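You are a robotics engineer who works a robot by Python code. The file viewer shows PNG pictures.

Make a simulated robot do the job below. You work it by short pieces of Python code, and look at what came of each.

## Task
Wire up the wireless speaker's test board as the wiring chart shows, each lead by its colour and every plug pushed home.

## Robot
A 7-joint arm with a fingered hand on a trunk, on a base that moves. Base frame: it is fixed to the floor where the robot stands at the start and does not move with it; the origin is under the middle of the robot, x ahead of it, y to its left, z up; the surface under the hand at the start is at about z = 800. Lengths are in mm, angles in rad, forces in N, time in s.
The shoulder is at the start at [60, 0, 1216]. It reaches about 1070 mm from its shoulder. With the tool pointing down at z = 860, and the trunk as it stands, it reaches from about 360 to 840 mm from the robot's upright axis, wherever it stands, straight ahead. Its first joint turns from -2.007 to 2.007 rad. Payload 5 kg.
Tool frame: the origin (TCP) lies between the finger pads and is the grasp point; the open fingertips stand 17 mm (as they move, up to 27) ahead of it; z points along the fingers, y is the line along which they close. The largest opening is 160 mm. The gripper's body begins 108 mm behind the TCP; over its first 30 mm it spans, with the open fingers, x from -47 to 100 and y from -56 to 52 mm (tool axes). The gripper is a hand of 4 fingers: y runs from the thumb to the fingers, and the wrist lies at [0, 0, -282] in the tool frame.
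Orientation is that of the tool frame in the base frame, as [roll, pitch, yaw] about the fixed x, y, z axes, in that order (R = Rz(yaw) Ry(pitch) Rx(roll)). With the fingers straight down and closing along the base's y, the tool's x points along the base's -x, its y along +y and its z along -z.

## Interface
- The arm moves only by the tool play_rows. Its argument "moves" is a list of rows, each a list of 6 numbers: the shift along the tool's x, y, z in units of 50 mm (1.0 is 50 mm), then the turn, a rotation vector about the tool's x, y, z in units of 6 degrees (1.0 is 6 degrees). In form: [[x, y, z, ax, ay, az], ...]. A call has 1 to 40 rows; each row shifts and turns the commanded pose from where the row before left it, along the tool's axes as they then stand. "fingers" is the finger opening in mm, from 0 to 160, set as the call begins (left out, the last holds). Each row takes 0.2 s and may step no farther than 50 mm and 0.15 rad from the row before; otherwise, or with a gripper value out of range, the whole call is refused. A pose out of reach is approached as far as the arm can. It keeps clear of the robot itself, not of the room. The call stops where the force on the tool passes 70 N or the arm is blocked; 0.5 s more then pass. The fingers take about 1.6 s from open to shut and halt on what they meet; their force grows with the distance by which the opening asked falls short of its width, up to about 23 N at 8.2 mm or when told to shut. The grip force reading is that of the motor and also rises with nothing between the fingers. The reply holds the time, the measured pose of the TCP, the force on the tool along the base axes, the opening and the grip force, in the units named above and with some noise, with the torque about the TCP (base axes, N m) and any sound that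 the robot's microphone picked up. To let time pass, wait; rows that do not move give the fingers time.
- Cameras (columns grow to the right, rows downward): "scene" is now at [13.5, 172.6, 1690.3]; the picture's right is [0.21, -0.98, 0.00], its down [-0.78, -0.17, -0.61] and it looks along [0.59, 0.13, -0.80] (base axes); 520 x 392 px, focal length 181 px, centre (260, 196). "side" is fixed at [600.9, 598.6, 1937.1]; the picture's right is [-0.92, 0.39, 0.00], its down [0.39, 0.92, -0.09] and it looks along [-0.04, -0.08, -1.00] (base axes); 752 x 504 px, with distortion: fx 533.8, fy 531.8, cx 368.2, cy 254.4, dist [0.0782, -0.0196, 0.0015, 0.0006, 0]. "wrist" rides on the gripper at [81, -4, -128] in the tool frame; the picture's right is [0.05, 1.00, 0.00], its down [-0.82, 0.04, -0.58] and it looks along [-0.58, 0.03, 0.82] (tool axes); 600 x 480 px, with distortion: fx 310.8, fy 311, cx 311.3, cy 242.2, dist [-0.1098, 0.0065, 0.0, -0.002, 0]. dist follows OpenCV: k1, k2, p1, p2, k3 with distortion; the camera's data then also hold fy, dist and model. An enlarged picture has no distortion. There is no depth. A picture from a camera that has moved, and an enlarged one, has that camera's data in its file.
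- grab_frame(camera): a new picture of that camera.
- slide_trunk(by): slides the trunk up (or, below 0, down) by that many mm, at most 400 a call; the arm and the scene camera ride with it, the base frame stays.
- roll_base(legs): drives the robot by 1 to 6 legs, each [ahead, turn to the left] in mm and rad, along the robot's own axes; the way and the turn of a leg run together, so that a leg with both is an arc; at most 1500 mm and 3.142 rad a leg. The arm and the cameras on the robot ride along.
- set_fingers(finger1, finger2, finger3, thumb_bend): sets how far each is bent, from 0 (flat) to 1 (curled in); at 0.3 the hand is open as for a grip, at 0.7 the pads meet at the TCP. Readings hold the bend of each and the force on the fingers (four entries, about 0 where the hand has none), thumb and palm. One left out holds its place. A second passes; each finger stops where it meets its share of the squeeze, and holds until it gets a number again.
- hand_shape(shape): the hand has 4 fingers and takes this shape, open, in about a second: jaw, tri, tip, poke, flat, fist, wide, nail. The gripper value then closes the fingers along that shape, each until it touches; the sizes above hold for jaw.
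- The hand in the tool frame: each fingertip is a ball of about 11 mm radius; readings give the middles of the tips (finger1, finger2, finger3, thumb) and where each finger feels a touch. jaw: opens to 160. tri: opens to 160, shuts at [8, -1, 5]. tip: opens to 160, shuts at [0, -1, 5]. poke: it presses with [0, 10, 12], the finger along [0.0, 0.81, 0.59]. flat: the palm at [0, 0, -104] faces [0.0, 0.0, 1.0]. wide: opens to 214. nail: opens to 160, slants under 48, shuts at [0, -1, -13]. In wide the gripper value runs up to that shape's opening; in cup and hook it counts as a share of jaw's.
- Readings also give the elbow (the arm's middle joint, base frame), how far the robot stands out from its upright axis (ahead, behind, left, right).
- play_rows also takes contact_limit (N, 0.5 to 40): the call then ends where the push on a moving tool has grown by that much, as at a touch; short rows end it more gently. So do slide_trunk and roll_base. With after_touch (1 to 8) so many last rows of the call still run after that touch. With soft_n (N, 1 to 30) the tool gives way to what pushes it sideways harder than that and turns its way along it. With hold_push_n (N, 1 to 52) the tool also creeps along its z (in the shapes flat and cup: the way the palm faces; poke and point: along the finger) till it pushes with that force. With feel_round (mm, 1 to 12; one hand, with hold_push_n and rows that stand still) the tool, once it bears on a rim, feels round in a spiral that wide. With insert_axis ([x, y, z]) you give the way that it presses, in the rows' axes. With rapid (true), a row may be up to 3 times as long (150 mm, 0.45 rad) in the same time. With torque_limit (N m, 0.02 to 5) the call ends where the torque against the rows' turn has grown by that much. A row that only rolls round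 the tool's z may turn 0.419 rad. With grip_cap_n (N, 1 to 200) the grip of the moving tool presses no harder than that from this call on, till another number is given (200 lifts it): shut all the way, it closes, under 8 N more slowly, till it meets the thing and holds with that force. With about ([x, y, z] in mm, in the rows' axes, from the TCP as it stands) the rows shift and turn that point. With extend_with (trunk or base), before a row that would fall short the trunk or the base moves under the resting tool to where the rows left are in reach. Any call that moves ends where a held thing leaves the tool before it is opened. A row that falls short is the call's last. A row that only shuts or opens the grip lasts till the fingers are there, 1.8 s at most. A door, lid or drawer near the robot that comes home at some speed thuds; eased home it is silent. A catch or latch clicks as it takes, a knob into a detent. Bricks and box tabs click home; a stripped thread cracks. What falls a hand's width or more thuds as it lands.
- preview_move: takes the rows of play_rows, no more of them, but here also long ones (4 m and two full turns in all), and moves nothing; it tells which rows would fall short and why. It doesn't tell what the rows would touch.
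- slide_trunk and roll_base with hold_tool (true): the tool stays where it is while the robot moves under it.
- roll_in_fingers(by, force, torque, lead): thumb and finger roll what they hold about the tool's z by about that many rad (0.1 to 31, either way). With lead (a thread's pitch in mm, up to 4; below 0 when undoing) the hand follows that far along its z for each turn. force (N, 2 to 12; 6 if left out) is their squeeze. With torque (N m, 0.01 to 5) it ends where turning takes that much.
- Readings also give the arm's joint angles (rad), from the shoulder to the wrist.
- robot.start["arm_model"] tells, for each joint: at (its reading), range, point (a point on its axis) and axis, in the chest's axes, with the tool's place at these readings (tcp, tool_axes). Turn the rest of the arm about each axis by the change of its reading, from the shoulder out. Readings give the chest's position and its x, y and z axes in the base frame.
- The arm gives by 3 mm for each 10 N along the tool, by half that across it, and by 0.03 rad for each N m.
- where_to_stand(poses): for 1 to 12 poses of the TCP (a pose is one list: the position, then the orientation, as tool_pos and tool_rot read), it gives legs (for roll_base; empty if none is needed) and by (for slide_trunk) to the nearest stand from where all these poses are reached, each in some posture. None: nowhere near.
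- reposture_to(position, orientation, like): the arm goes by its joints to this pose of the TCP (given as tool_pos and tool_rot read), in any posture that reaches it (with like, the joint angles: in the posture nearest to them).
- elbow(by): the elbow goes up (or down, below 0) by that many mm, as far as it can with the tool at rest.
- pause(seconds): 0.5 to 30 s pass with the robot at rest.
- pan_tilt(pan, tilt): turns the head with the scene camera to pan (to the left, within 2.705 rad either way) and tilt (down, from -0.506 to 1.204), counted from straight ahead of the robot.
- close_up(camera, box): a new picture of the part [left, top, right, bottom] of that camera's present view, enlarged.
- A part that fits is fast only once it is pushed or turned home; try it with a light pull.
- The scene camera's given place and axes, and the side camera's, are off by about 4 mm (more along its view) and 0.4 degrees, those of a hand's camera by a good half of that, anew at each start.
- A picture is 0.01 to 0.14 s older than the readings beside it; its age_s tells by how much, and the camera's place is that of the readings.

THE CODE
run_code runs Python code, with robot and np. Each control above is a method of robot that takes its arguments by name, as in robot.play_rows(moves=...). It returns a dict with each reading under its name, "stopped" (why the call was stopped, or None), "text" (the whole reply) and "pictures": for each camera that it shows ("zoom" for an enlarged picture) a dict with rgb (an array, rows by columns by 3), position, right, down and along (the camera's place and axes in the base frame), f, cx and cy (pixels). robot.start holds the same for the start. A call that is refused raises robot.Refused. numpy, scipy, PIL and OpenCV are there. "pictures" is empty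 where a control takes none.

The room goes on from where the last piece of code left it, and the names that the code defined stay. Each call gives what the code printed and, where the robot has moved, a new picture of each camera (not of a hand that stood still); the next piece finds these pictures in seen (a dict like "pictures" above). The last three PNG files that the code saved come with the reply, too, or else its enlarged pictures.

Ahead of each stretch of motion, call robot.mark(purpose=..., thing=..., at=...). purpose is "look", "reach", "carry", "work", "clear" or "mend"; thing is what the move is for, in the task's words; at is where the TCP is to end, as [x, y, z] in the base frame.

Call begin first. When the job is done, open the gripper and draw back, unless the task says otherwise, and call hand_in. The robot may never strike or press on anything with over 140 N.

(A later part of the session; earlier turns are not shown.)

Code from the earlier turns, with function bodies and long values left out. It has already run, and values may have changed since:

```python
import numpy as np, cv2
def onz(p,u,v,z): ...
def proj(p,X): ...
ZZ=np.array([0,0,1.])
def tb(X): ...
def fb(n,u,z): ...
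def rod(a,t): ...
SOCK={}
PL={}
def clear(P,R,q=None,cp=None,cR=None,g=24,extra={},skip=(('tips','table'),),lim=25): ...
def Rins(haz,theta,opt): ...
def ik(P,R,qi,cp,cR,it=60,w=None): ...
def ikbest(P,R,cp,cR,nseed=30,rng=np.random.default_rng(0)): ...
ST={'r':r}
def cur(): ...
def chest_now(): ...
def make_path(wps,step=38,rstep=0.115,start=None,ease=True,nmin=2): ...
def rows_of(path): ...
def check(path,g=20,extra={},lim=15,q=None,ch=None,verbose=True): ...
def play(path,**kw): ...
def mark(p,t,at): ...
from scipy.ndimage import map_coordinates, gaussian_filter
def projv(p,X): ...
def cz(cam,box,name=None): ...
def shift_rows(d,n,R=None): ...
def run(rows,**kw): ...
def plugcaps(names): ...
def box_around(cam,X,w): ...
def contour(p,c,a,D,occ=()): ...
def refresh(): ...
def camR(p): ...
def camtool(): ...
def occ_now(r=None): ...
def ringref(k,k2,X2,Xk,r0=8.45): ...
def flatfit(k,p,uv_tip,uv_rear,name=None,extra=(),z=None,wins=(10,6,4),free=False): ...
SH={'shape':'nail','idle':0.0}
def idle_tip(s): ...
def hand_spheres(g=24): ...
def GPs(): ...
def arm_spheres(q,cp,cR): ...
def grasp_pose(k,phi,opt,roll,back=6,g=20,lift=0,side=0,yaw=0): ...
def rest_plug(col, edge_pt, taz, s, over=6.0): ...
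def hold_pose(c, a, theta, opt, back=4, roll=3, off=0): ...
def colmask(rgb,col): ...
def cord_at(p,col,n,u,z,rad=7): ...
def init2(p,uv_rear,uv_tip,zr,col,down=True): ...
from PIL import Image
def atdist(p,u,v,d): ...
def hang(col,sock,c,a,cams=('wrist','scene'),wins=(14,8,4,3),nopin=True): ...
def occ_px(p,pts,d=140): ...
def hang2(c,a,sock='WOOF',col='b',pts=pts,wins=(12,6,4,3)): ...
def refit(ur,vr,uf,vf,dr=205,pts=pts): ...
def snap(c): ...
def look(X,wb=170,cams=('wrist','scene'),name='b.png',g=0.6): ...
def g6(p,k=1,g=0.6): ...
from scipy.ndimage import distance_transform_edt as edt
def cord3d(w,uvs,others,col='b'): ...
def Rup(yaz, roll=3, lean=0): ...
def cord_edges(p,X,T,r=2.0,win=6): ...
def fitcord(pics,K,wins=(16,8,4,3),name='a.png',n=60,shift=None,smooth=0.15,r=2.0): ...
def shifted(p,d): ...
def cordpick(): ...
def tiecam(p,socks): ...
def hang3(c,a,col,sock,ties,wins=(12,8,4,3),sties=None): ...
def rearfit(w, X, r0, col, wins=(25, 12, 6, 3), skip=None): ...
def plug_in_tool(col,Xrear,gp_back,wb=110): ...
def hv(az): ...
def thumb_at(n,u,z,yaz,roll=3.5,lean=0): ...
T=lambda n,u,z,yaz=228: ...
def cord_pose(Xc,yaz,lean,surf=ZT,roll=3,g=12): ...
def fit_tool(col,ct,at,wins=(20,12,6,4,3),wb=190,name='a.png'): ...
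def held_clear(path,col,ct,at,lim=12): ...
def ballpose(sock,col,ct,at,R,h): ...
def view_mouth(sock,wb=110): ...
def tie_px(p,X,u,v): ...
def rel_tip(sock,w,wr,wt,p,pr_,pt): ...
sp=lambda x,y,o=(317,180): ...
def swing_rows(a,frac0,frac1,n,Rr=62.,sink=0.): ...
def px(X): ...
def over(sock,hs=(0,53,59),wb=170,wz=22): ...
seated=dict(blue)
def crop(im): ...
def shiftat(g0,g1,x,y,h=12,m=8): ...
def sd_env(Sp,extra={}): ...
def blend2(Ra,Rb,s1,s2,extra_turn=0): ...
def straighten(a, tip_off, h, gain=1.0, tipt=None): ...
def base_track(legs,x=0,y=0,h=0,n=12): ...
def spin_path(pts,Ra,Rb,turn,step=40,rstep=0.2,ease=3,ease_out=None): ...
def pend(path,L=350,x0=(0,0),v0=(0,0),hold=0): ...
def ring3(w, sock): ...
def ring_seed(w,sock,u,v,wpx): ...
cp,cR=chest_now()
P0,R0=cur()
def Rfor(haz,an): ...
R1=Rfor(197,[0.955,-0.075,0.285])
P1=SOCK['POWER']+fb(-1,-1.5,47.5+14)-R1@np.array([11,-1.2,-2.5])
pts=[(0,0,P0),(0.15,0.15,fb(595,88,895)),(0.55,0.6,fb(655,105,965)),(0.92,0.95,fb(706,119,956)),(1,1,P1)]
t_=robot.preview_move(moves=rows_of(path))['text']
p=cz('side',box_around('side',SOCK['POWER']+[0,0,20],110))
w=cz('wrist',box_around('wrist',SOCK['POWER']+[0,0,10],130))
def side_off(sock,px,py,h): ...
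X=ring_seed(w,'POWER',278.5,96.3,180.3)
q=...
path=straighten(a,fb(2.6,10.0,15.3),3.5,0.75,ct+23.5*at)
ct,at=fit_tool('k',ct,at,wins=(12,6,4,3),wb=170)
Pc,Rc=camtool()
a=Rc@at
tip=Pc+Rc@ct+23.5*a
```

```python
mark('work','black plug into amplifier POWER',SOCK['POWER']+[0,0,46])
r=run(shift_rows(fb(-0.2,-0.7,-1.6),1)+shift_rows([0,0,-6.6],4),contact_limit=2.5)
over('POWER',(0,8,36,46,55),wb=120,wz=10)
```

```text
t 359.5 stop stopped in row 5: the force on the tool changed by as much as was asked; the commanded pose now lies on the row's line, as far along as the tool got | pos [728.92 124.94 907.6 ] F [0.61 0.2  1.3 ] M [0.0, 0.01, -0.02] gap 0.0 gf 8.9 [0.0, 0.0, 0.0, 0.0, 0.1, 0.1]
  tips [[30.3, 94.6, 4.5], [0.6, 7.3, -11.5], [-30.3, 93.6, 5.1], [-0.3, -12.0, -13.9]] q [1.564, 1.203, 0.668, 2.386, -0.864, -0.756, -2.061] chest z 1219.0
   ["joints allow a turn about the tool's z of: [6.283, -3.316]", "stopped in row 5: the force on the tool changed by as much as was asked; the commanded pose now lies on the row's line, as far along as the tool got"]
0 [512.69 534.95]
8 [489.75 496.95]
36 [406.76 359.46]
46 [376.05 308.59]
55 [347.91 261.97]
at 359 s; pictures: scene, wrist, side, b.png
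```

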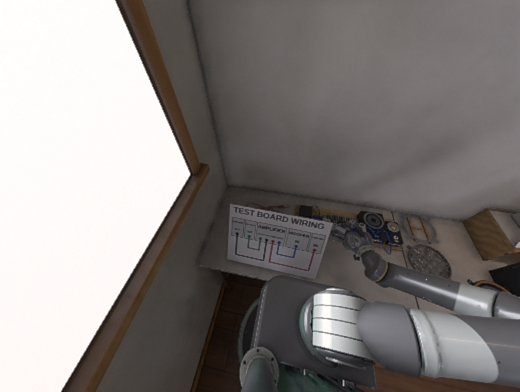

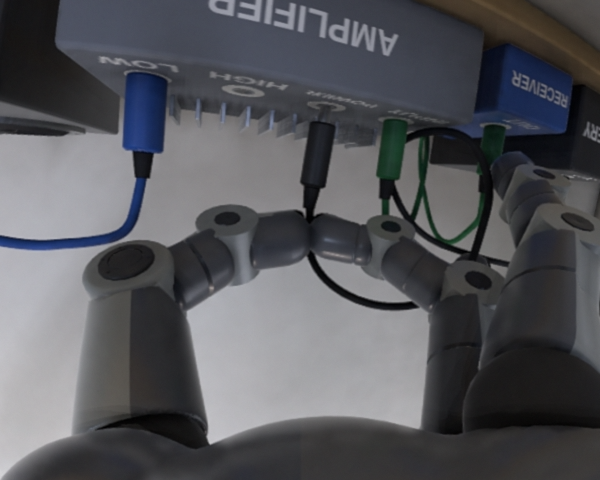

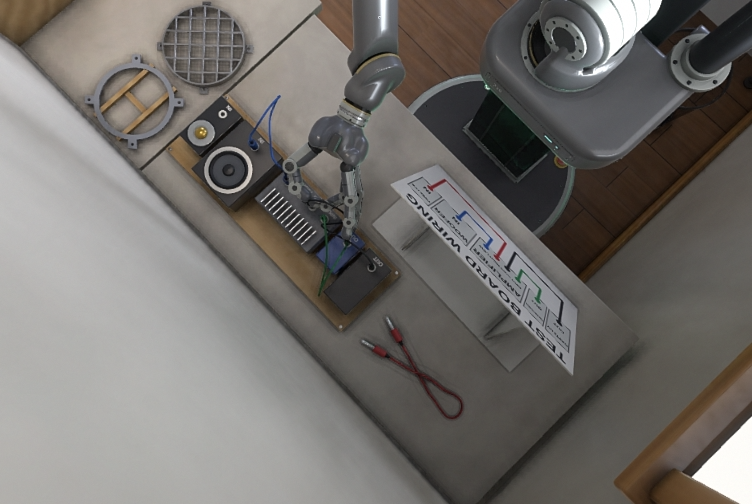

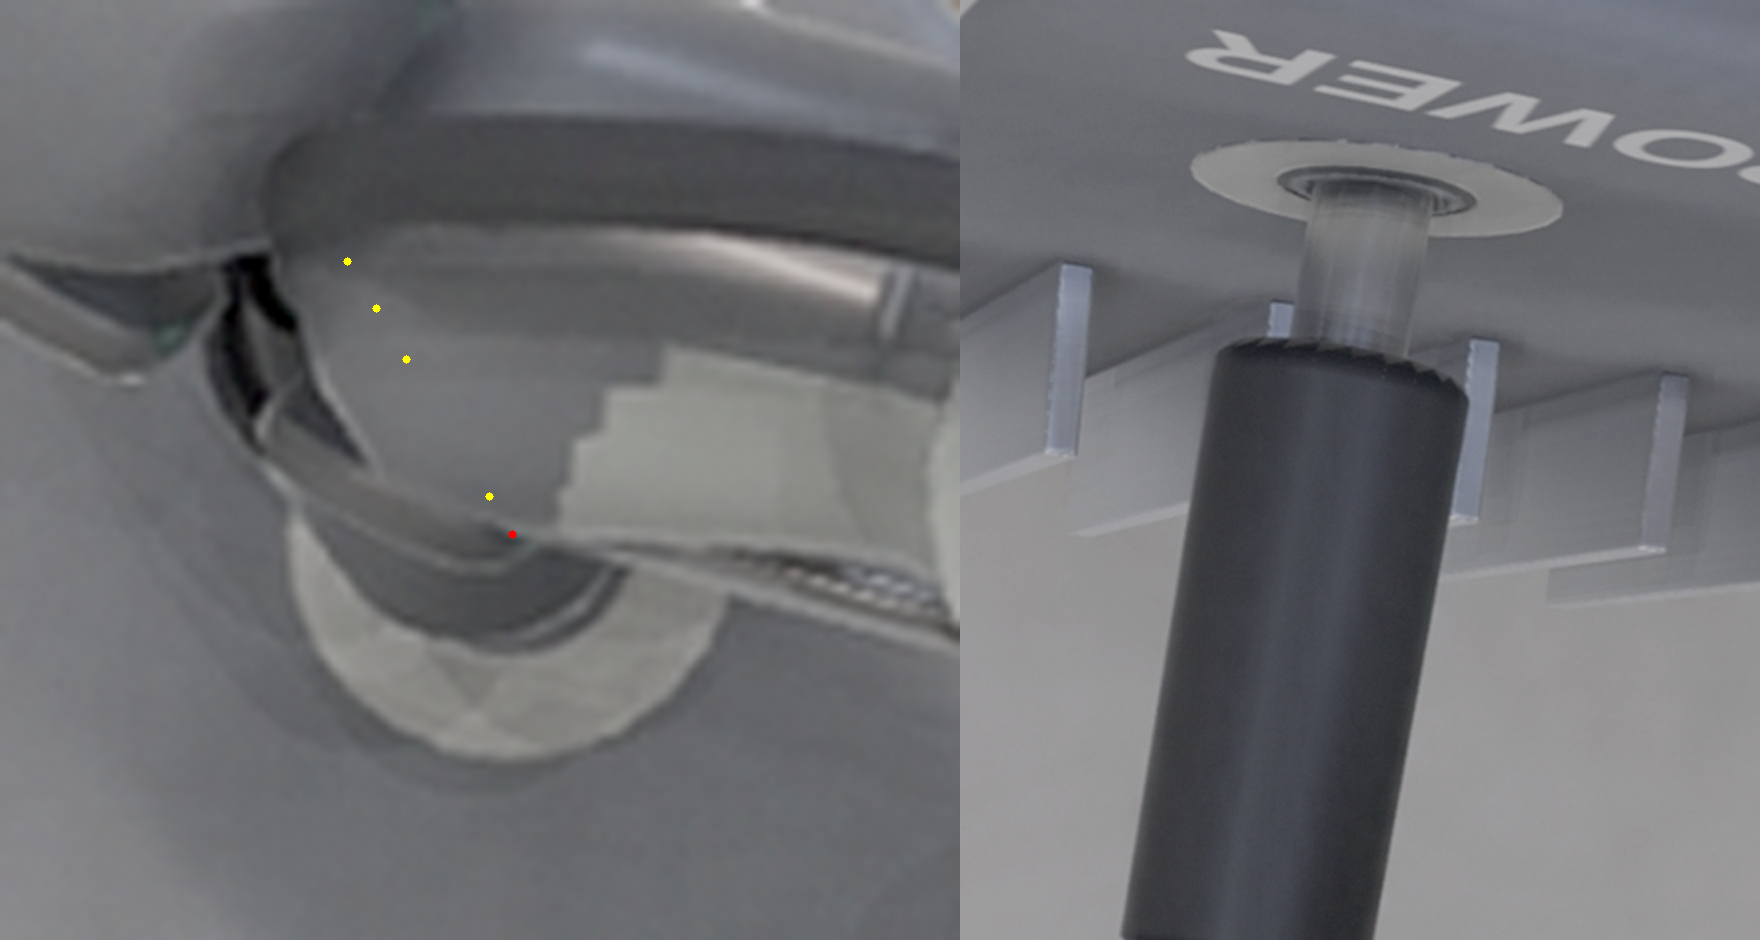

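```python
r=run(shift_rows(fb(-0.6,1.4,-2.5),2)+shift_rows([0,0,-14],7),contact_limit=17.5,grip_cap_n=22)
over('POWER',(0,28,38,45),wb=150,wz=16)
```

```text
t 361.8 stop None | pos [729.35 127.23 896.2 ] F [-0.27  0.42 13.1 ] M [-0.04, 0.05, 0.03] gap 0.0 gf 12.8 [0.0, 0.0, 0.0, 0.1, 2.5, 0.0]
  tips [[30.1, 96.5, 4.4], [0.9, 7.1, -12.2], [-30.3, 95.2, 3.0], [-0.6, -11.1, -14.1]] q [1.548, 1.234, 0.648, 2.368, -0.866, -0.773, -2.075] chest z 1217.2
   ['touch: [-, -, -, [7.6, -2.9, -2.5]]', "joints allow a turn about the tool's z of: [6.283, -3.316]", 'heard: snap']
0 [512.69 534.95]
28 [430.91 399.47]
38 [400.66 349.36]
45 [379.15 313.72]
at 362 s; pictures: scene, wrist, side, b.png
```

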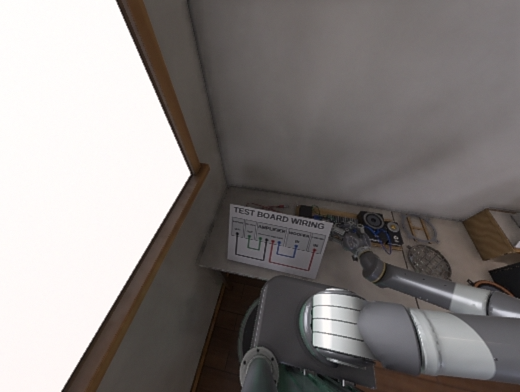

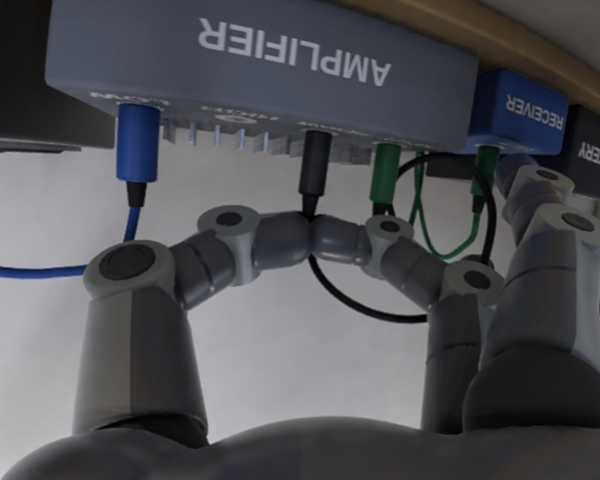

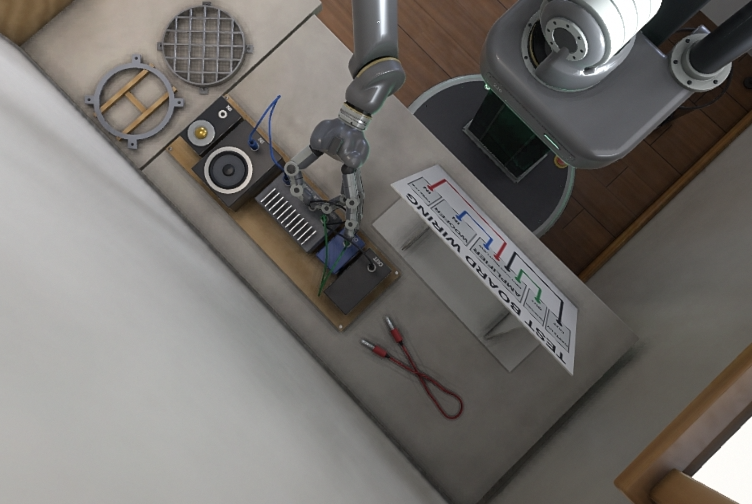

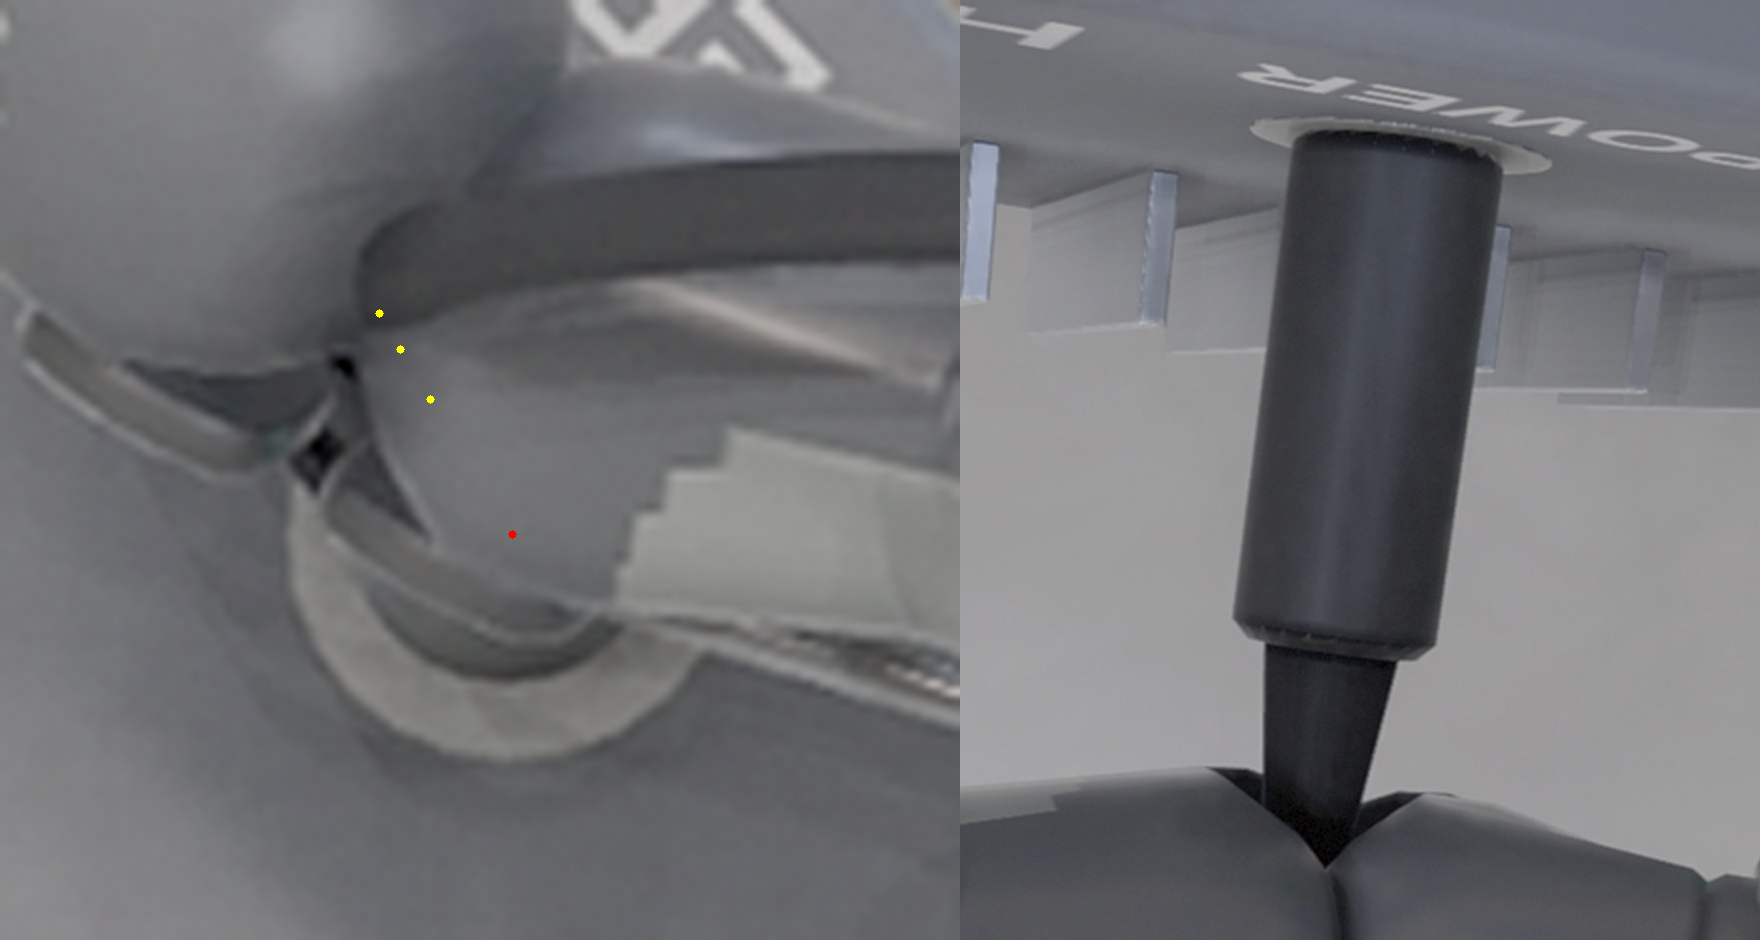

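```python
mark('work','light pull on the black plug in POWER',cur()[0]+[0,0,4])
r=run(shift_rows(fb(0,-0.5,10),5),contact_limit=16)
over('POWER',(0,28,38,45),wb=150,wz=16)
p=cz('side',box_around('side',fb(800,520,802),180));ST['pics']=[p];Image.fromarray(g6(p,2)).save('a.png')
p2=cz('side',box_around('side',fb(715,170,890),120));Image.fromarray(g6(p2,2)).save('s.png')
```

```text
t 363.3 stop None | pos [728.51 124.99 900.5 ] F [ 0.4   0.49 -2.5 ] M [-0.02, 0.0, -0.01] gap 0.0 gf 14.5 [0.1, 0.0, 0.1, 0.0, 0.0, 0.0]
  tips [[30.8, 103.8, -0.2], [-0.4, 7.6, -11.7], [-30.0, 105.3, -0.3], [-0.4, -11.7, -13.5]] q [1.555, 1.216, 0.654, 2.379, -0.864, -0.768, -2.065] chest z 1217.8
   ["joints allow a turn about the tool's z of: [6.283, -3.316]"]
0 [512.69 534.95]
28 [430.91 399.47]
38 [400.66 349.36]
45 [379.15 313.72]
at 363 s; pictures: scene, wrist, side, b.png, a.png, s.png
```

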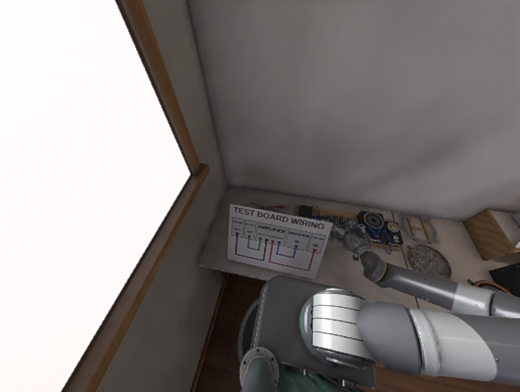

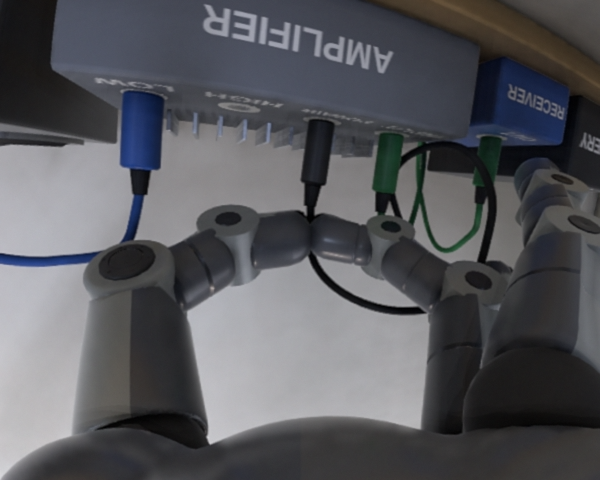

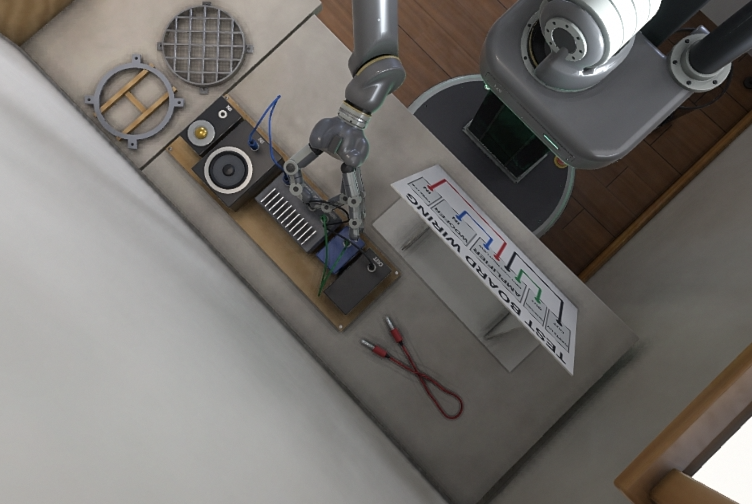

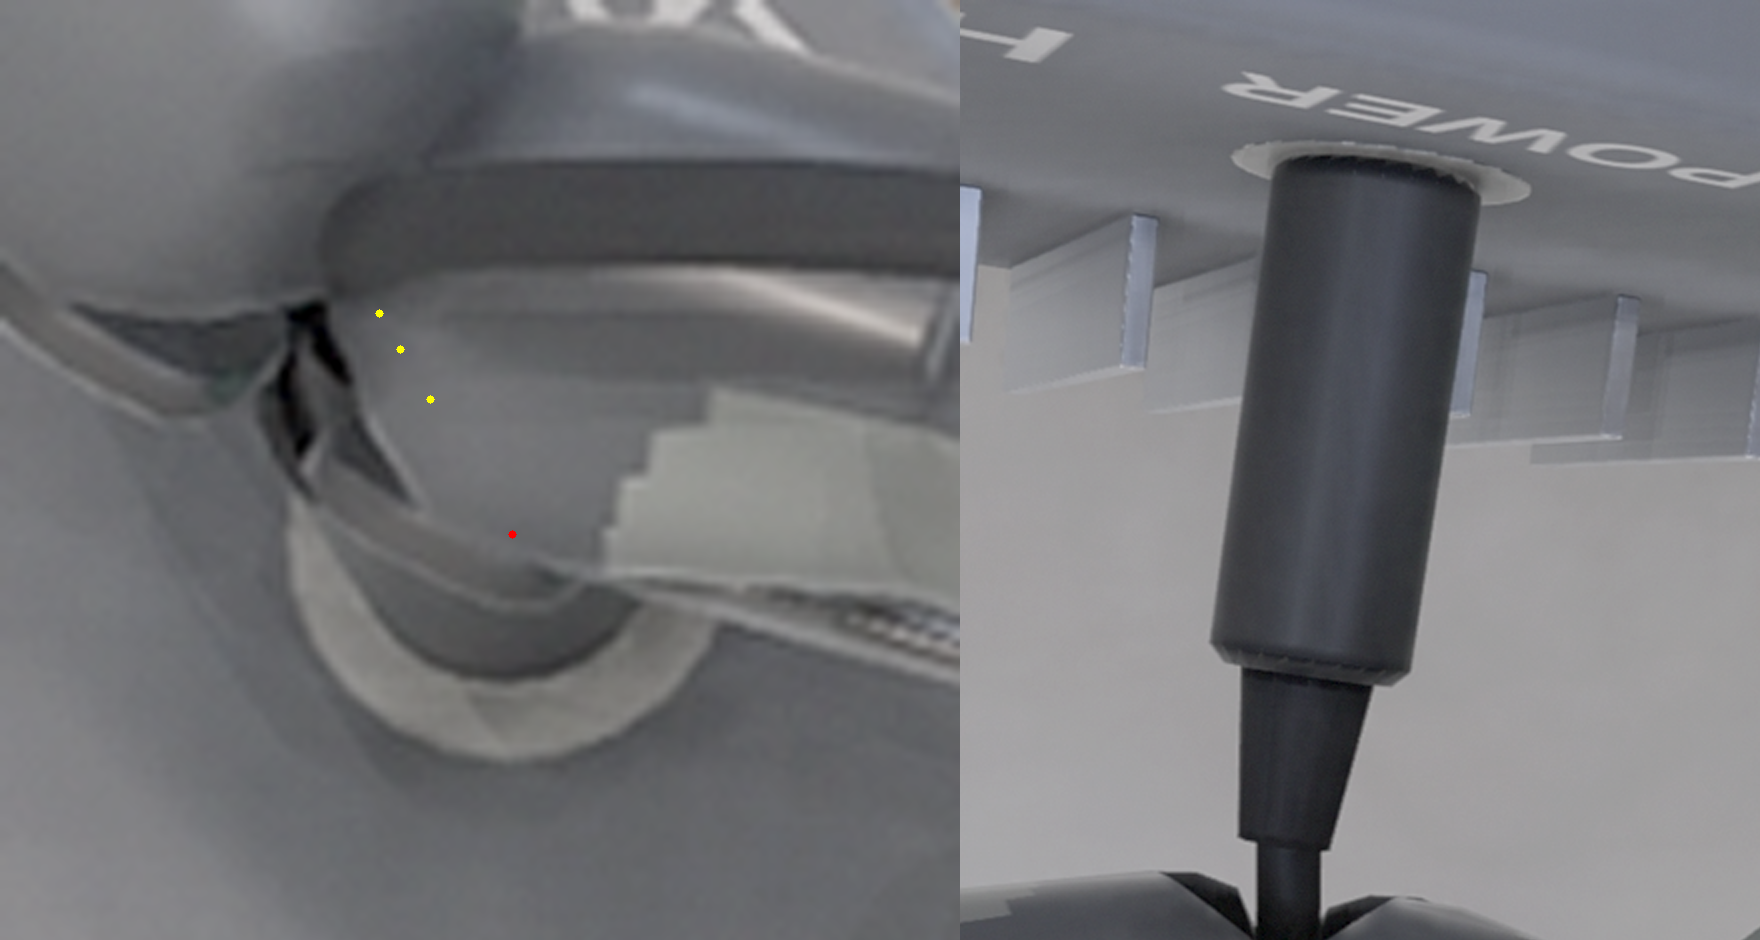

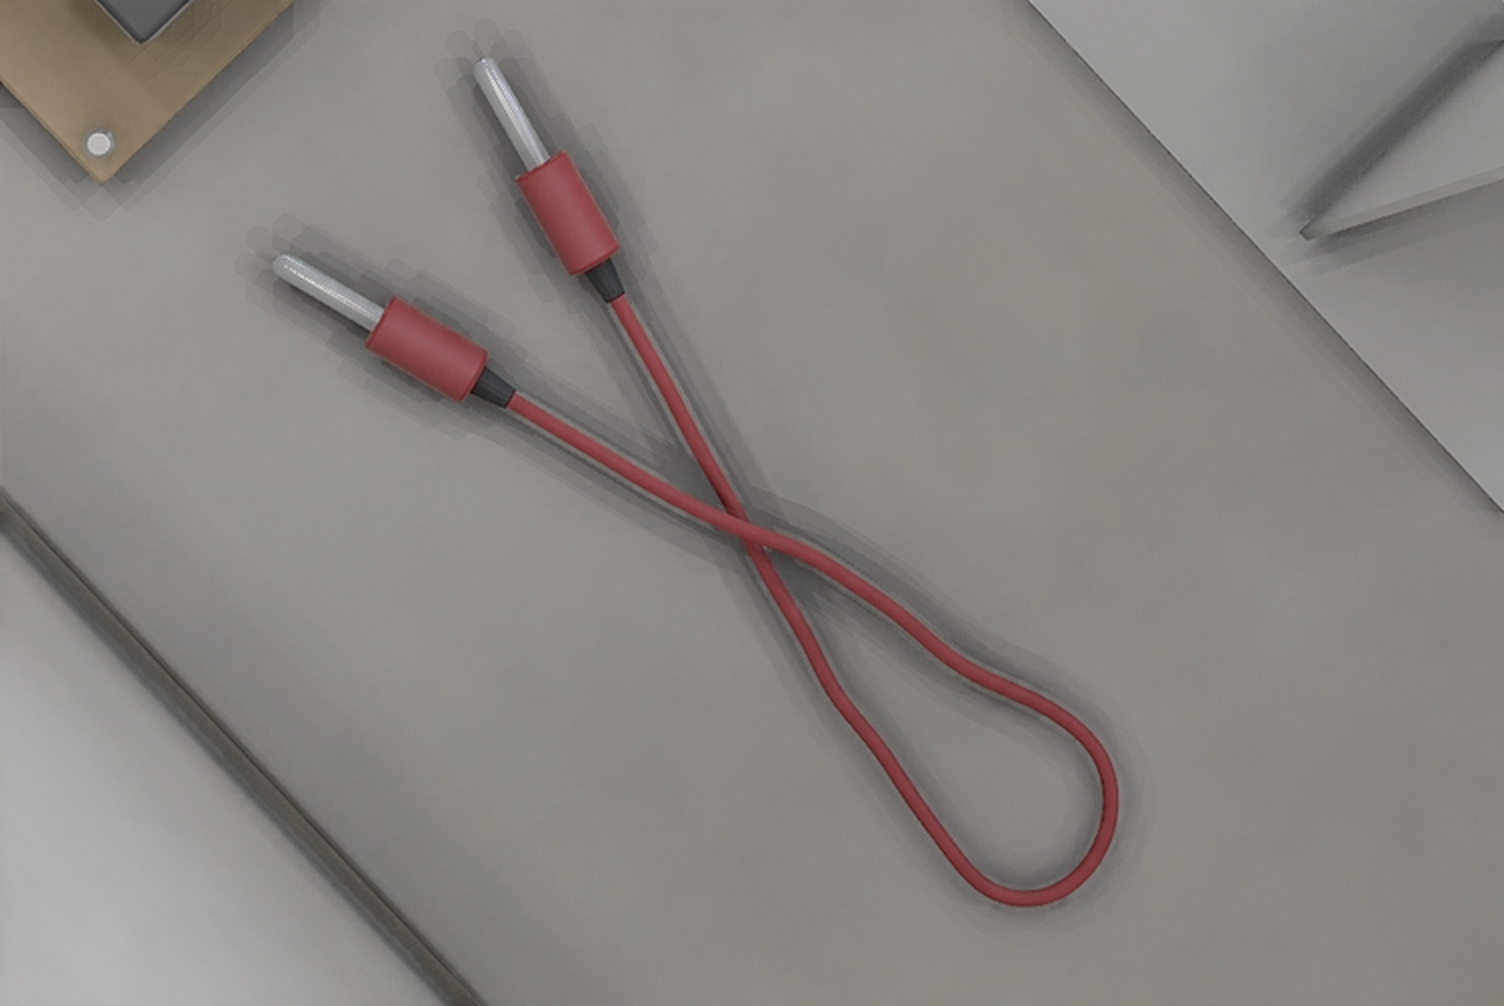

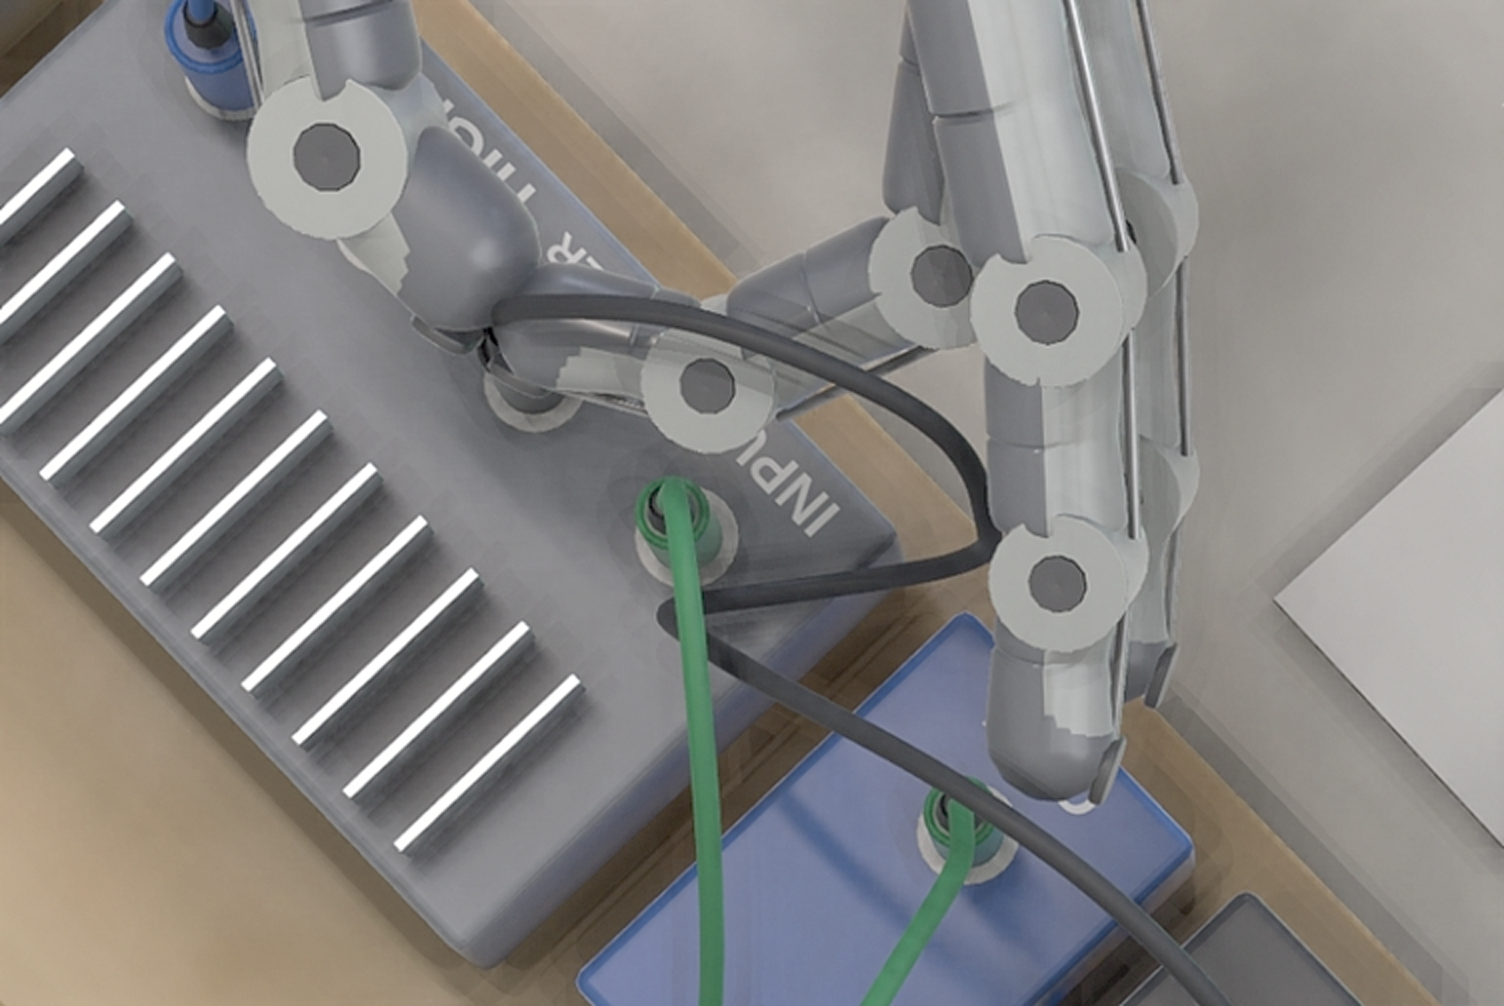

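```python
p=ST['pics'][0]
flatfit('ra',p,(138,130),(237,188));flatfit('rb',p,(240.5,29.5),(298,131))
for uv in((320,170),(333,195),(300,225),(375,266)): print(tb(onz(p,*uv,802)))
c,t=PL['rb']['c'],PL['rb']['t'];Xc=c-34.5*t;Xc[2]=804;print('Xc',tb(Xc))
seated['POWp']=((724.4,124.2,855),(724.4,124.2,886),6);seated['k2']=((715,260,935),(735,175,880),3);seated['k3']=((724.4,124.2,895),(705,150,940),3);seated['k4']=((705,150,940),(690,190,900),3)
seated['bl3']=((724.4,-44.7,905),(695,-50,935),3);seated['bl4']=((695,-50,935),(600,-65,880),3)
red={**plugcaps(['ra'])};SH['idle']=0;cp,cR=chest_now()
Pk,Rk=cord_pose(Xc,343,14,roll=4.5)
poses={'rb':(Pk,Rk),'TW':(SOCK['TWEET']+[0,0,46],Rins(218,70,'M')),'lay':(fb(495,105,1225),Rup(305,3,10)),'r2':cord_pose(fb(562,48,802),220,-5),'HIhang':(SOCK['HIGH']+fb(0,-15,115),Rins(115,42,'M')),'HIpush':(SOCK['HIGH']+[0,0,22],Rins(98,24,'M'))}
for k,(P,R) in poses.items():
    sols=[q for q in ikbest(P,R,cp,cR,14) if abs(q[2])<1.2 and abs(q[4])<2.4]
    for q in sols[:3]: print(k,q)
    if sols: print('     ',clear(P,R,sols[0],cp,cR,g=12,extra={**seated,**red},lim=14))
```

```text
fit c [831.44 435.05 806.1 ] a [0.276, -0.961, 0.0] r 7.45 n 80 med res 0.25 shift 
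ra az 286
fit c [782.77 435.23 806.1 ] a [-0.239, -0.971, 0.0] r 7.45 n 80 med res 0.19 shift 
rb az 256
[791.56 470.92 802.  ]
[795.48 484.28 802.  ]
[817.69 483.48 802.  ]
[804.73 523.84 802.  ]
Xc [791.03 468.72 804.  ]
rb [-0.45  1.01  0.05  1.59 -0.64  0.82  0.91]
rb [-0.63  1.02 -0.18  1.59 -0.31  0.77  0.7 ]
      [(1.0, 'dist', 'rar'), (2.6, 'dist', 'table'), (2.6, 'knuck', 'ra'), (2.9, 'knuck', 'table'), (4.3, 'pinch', 'rar'), (4.6, 'dist', 'ra'), (4.7, 'pinch', 'table'), (4.8, 'knuck', 'rar'), (5.2, 'pinch', 'ra'), (7.4, 'tips', 'rar'), (8.1, 'f1', 'table'), (11.1, 'f1', 'wall'), (12.6, 'tips', 'ra')]
TW [ 1.19  1.24  0.05  1.33  0.62  1.67 -1.5 ]
TW [ 1.14  1.24 -0.02  1.33 -1.44 -1.71  2.66]
      []
r2 [ 0.25  0.8  -0.33  2.36 -1.24 -0.19 -3.  ]
r2 [ 0.5   0.76 -0.09  2.35  0.35 -0.05  1.54]
r2 [ 0.56  0.76 -0.03  2.36 -2.22  0.08 -2.26]
      [(2.7, 'dist', 'table'), (4.6, 'knuck', 'table'), (5.3, 'pinch', 'table'), (8.9, 'f3', 'table')]
HIhang [ 0.07  0.49  0.02  2.34 -1.9   0.74 -2.24]
HIhang [-0.87  0.83 -1.03  2.34 -0.13  0.01  2.94]
HIhang [-0.77  0.73 -0.91  2.34  1.62 -0.14  1.22]
      []
HIpush [ 0.    0.69 -0.16  2.12 -1.08  0.43 -2.61]
HIpush [ 0.17  0.69  0.03  2.12  2.14 -0.54  0.91]
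HIpush [-0.38  0.8  -0.59  2.12 -0.07  0.27  2.88]
      []
at 363 s; pictures: none, as the robot has not moved
```

```python
P0,R0=cur();hd=-R0[:,2]*[1,1,0];hd/=np.linalg.norm(hd);P1=P0+hd*56+[0,0,14]
path=make_path([(P1,R0)],step=10,ease=False);check(path,g=18,extra=seated,lim=12)
mark('clear','black plug in amplifier POWER',P1)
r=run([[0]*6]+rows_of(path),fingers=18,contact_limit=4)
p=cz('side',box_around('side',fb(700,120,890),200));Image.fromarray(g6(p,2)).save('a.png');ST['pics']=[p]
```

```text
rows 6 q end [ 1.7   1.15  0.61  2.45 -1.06 -0.76 -1.96] 
 near: [(-3.4, 0, ('tips', 'k3')), (-1.1, 0, ('knuck', 'k4')), (0.5, 0, ('pinch', 'k4')), (2.4, 0, ('dist', 'k3')), (2.4, 0, ('dist', 'k4')), (3.5, 0, ('pinch', 'bl1')), (5.5, 0, ('tips', 'POWp')), (10.2, 1, ('pinch', 'bl2')), (11.1, 0, ('dist', 'INp')), (11.9, 0, ('dist', 'g3'))]
t 366.9 stop None | pos [676.2  111.75 914.4 ] F [ 0.44 -0.81  0.8 ] M [0.02, -0.02, -0.01] gap 19.9 gf 0.0 [0.0, 0.0, 0.0, 0.1, 0.0, 0.0]
  tips [[29.8, 125.3, -15.3], [0.6, 19.8, -12.1], [-29.9, 124.6, -15.1], [0.6, -22.0, -13.6]] q [1.693, 1.143, 0.611, 2.456, -1.052, -0.761, -1.97] chest z 1217.3
   ["joints allow a turn about the tool's z of: [5.236, -2.967]"]
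at 367 s; pictures: scene, wrist, side, a.png
```

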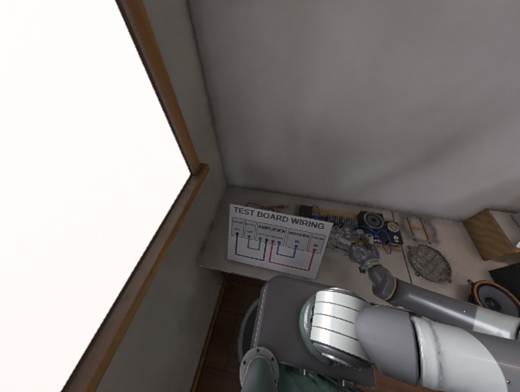

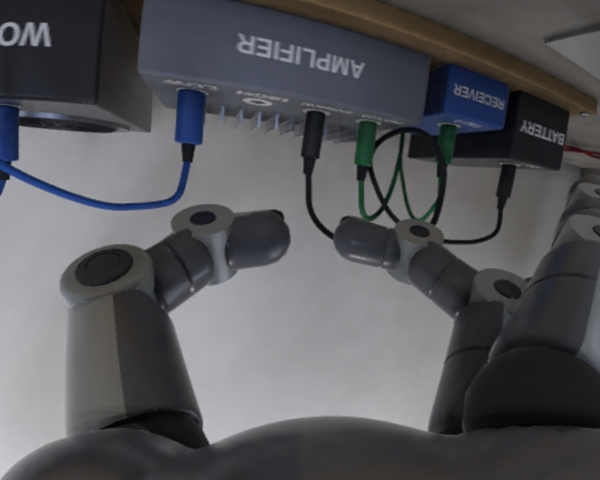

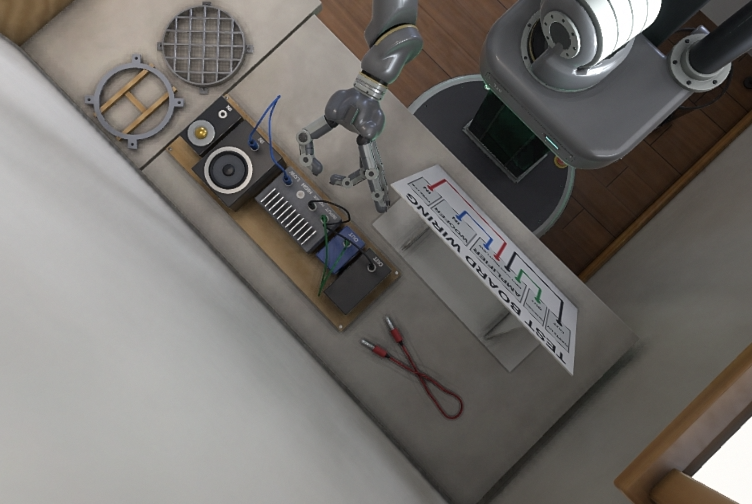

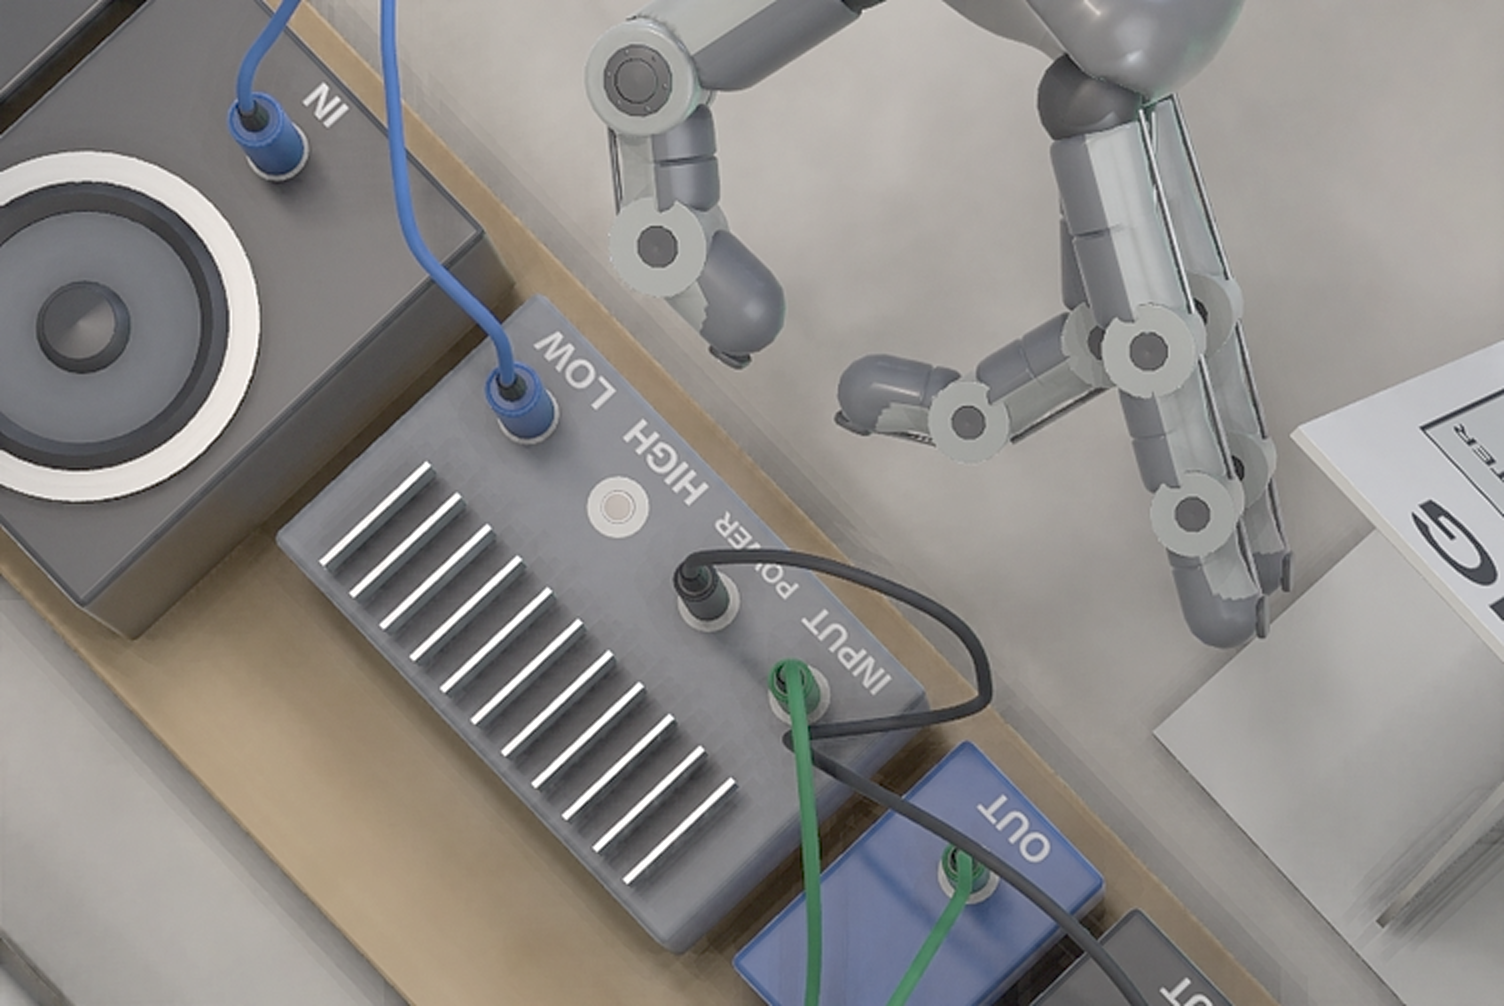

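```python
p=cz('side',box_around('side',fb(665,-30,890),160));s=cz('scene',box_around('scene',fb(665,-30,890),70));w=cz('wrist',[0,100,400,420])
Image.fromarray(g6(p,2)).save('a.png');Image.fromarray(g6(s,2)).save('s.png');ST['pics']=[p,s,w]
def epi(src,uvs,others,col,zr=(800,980)):
    ods=[gaussian_filter(edt(colmask(o['rgb'],col)),0.7) for o in others]
    for u,v in uvs:
        X=np.array([onz(src,u,v,z) for z in np.arange(*zr,1.)]);row=[]
        for o,od in zip(others,ods):
            val=map_coordinates(od,projv(o,X).T[::-1],order=1);pk=[i for i in range(1,len(val)-1) if val[i]>0.8 and val[i]>=val[i-1] and val[i]>val[i+1]]
            row.append([tb(X[i]).round().astype(int).tolist() for i in pk])
        print((u,v),*row)
m=edt(colmask(p['rgb'],'b'));uvs=[]
from scipy.ndimage import label as lab_
for v in range(40,420,45):
    L,n=lab_(m[v]>1.5)
    for k in range(1,n+1): uvs.append((int(np.mean(np.nonzero(L==k)[0])),v))
epi(p,uvs,[s,w],'b')
```

```text
(351, 130) [[632, -88, 861], [643, -54, 943]] []
(311, 175) [[656, -95, 836], [669, -49, 951]] []
(338, 175) [[650, -77, 860], [663, -33, 973]] []
(282, 220) [[679, -91, 830], [690, -44, 948]] []
(330, 220) [[668, -58, 876], [678, -21, 973]] []
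(252, 265) [[703, -87, 825], [710, -47, 928]] [[709, -49, 922]]
(329, 265) [[684, -38, 892], [688, -18, 947], [690, -12, 962]] [[685, -31, 912]]
(232, 310) [[724, -78, 824], [727, -55, 885], [727, -48, 903]] [[727, -52, 892]]
(258, 310) [[716, -62, 846], [719, -45, 892], [720, -36, 914]] [[718, -51, 874], [719, -45, 890], [719, -41, 902]]
(333, 310) [[697, -16, 911]] [[694, -30, 870], [695, -28, 877], [697, -18, 905]]
(337, 355) [[710, 1, 917]] [[709, 1, 915]]
(351, 400) [[718, 20, 919]] [[718, 20, 918]]
at 367 s; pictures: a.png, s.png
```

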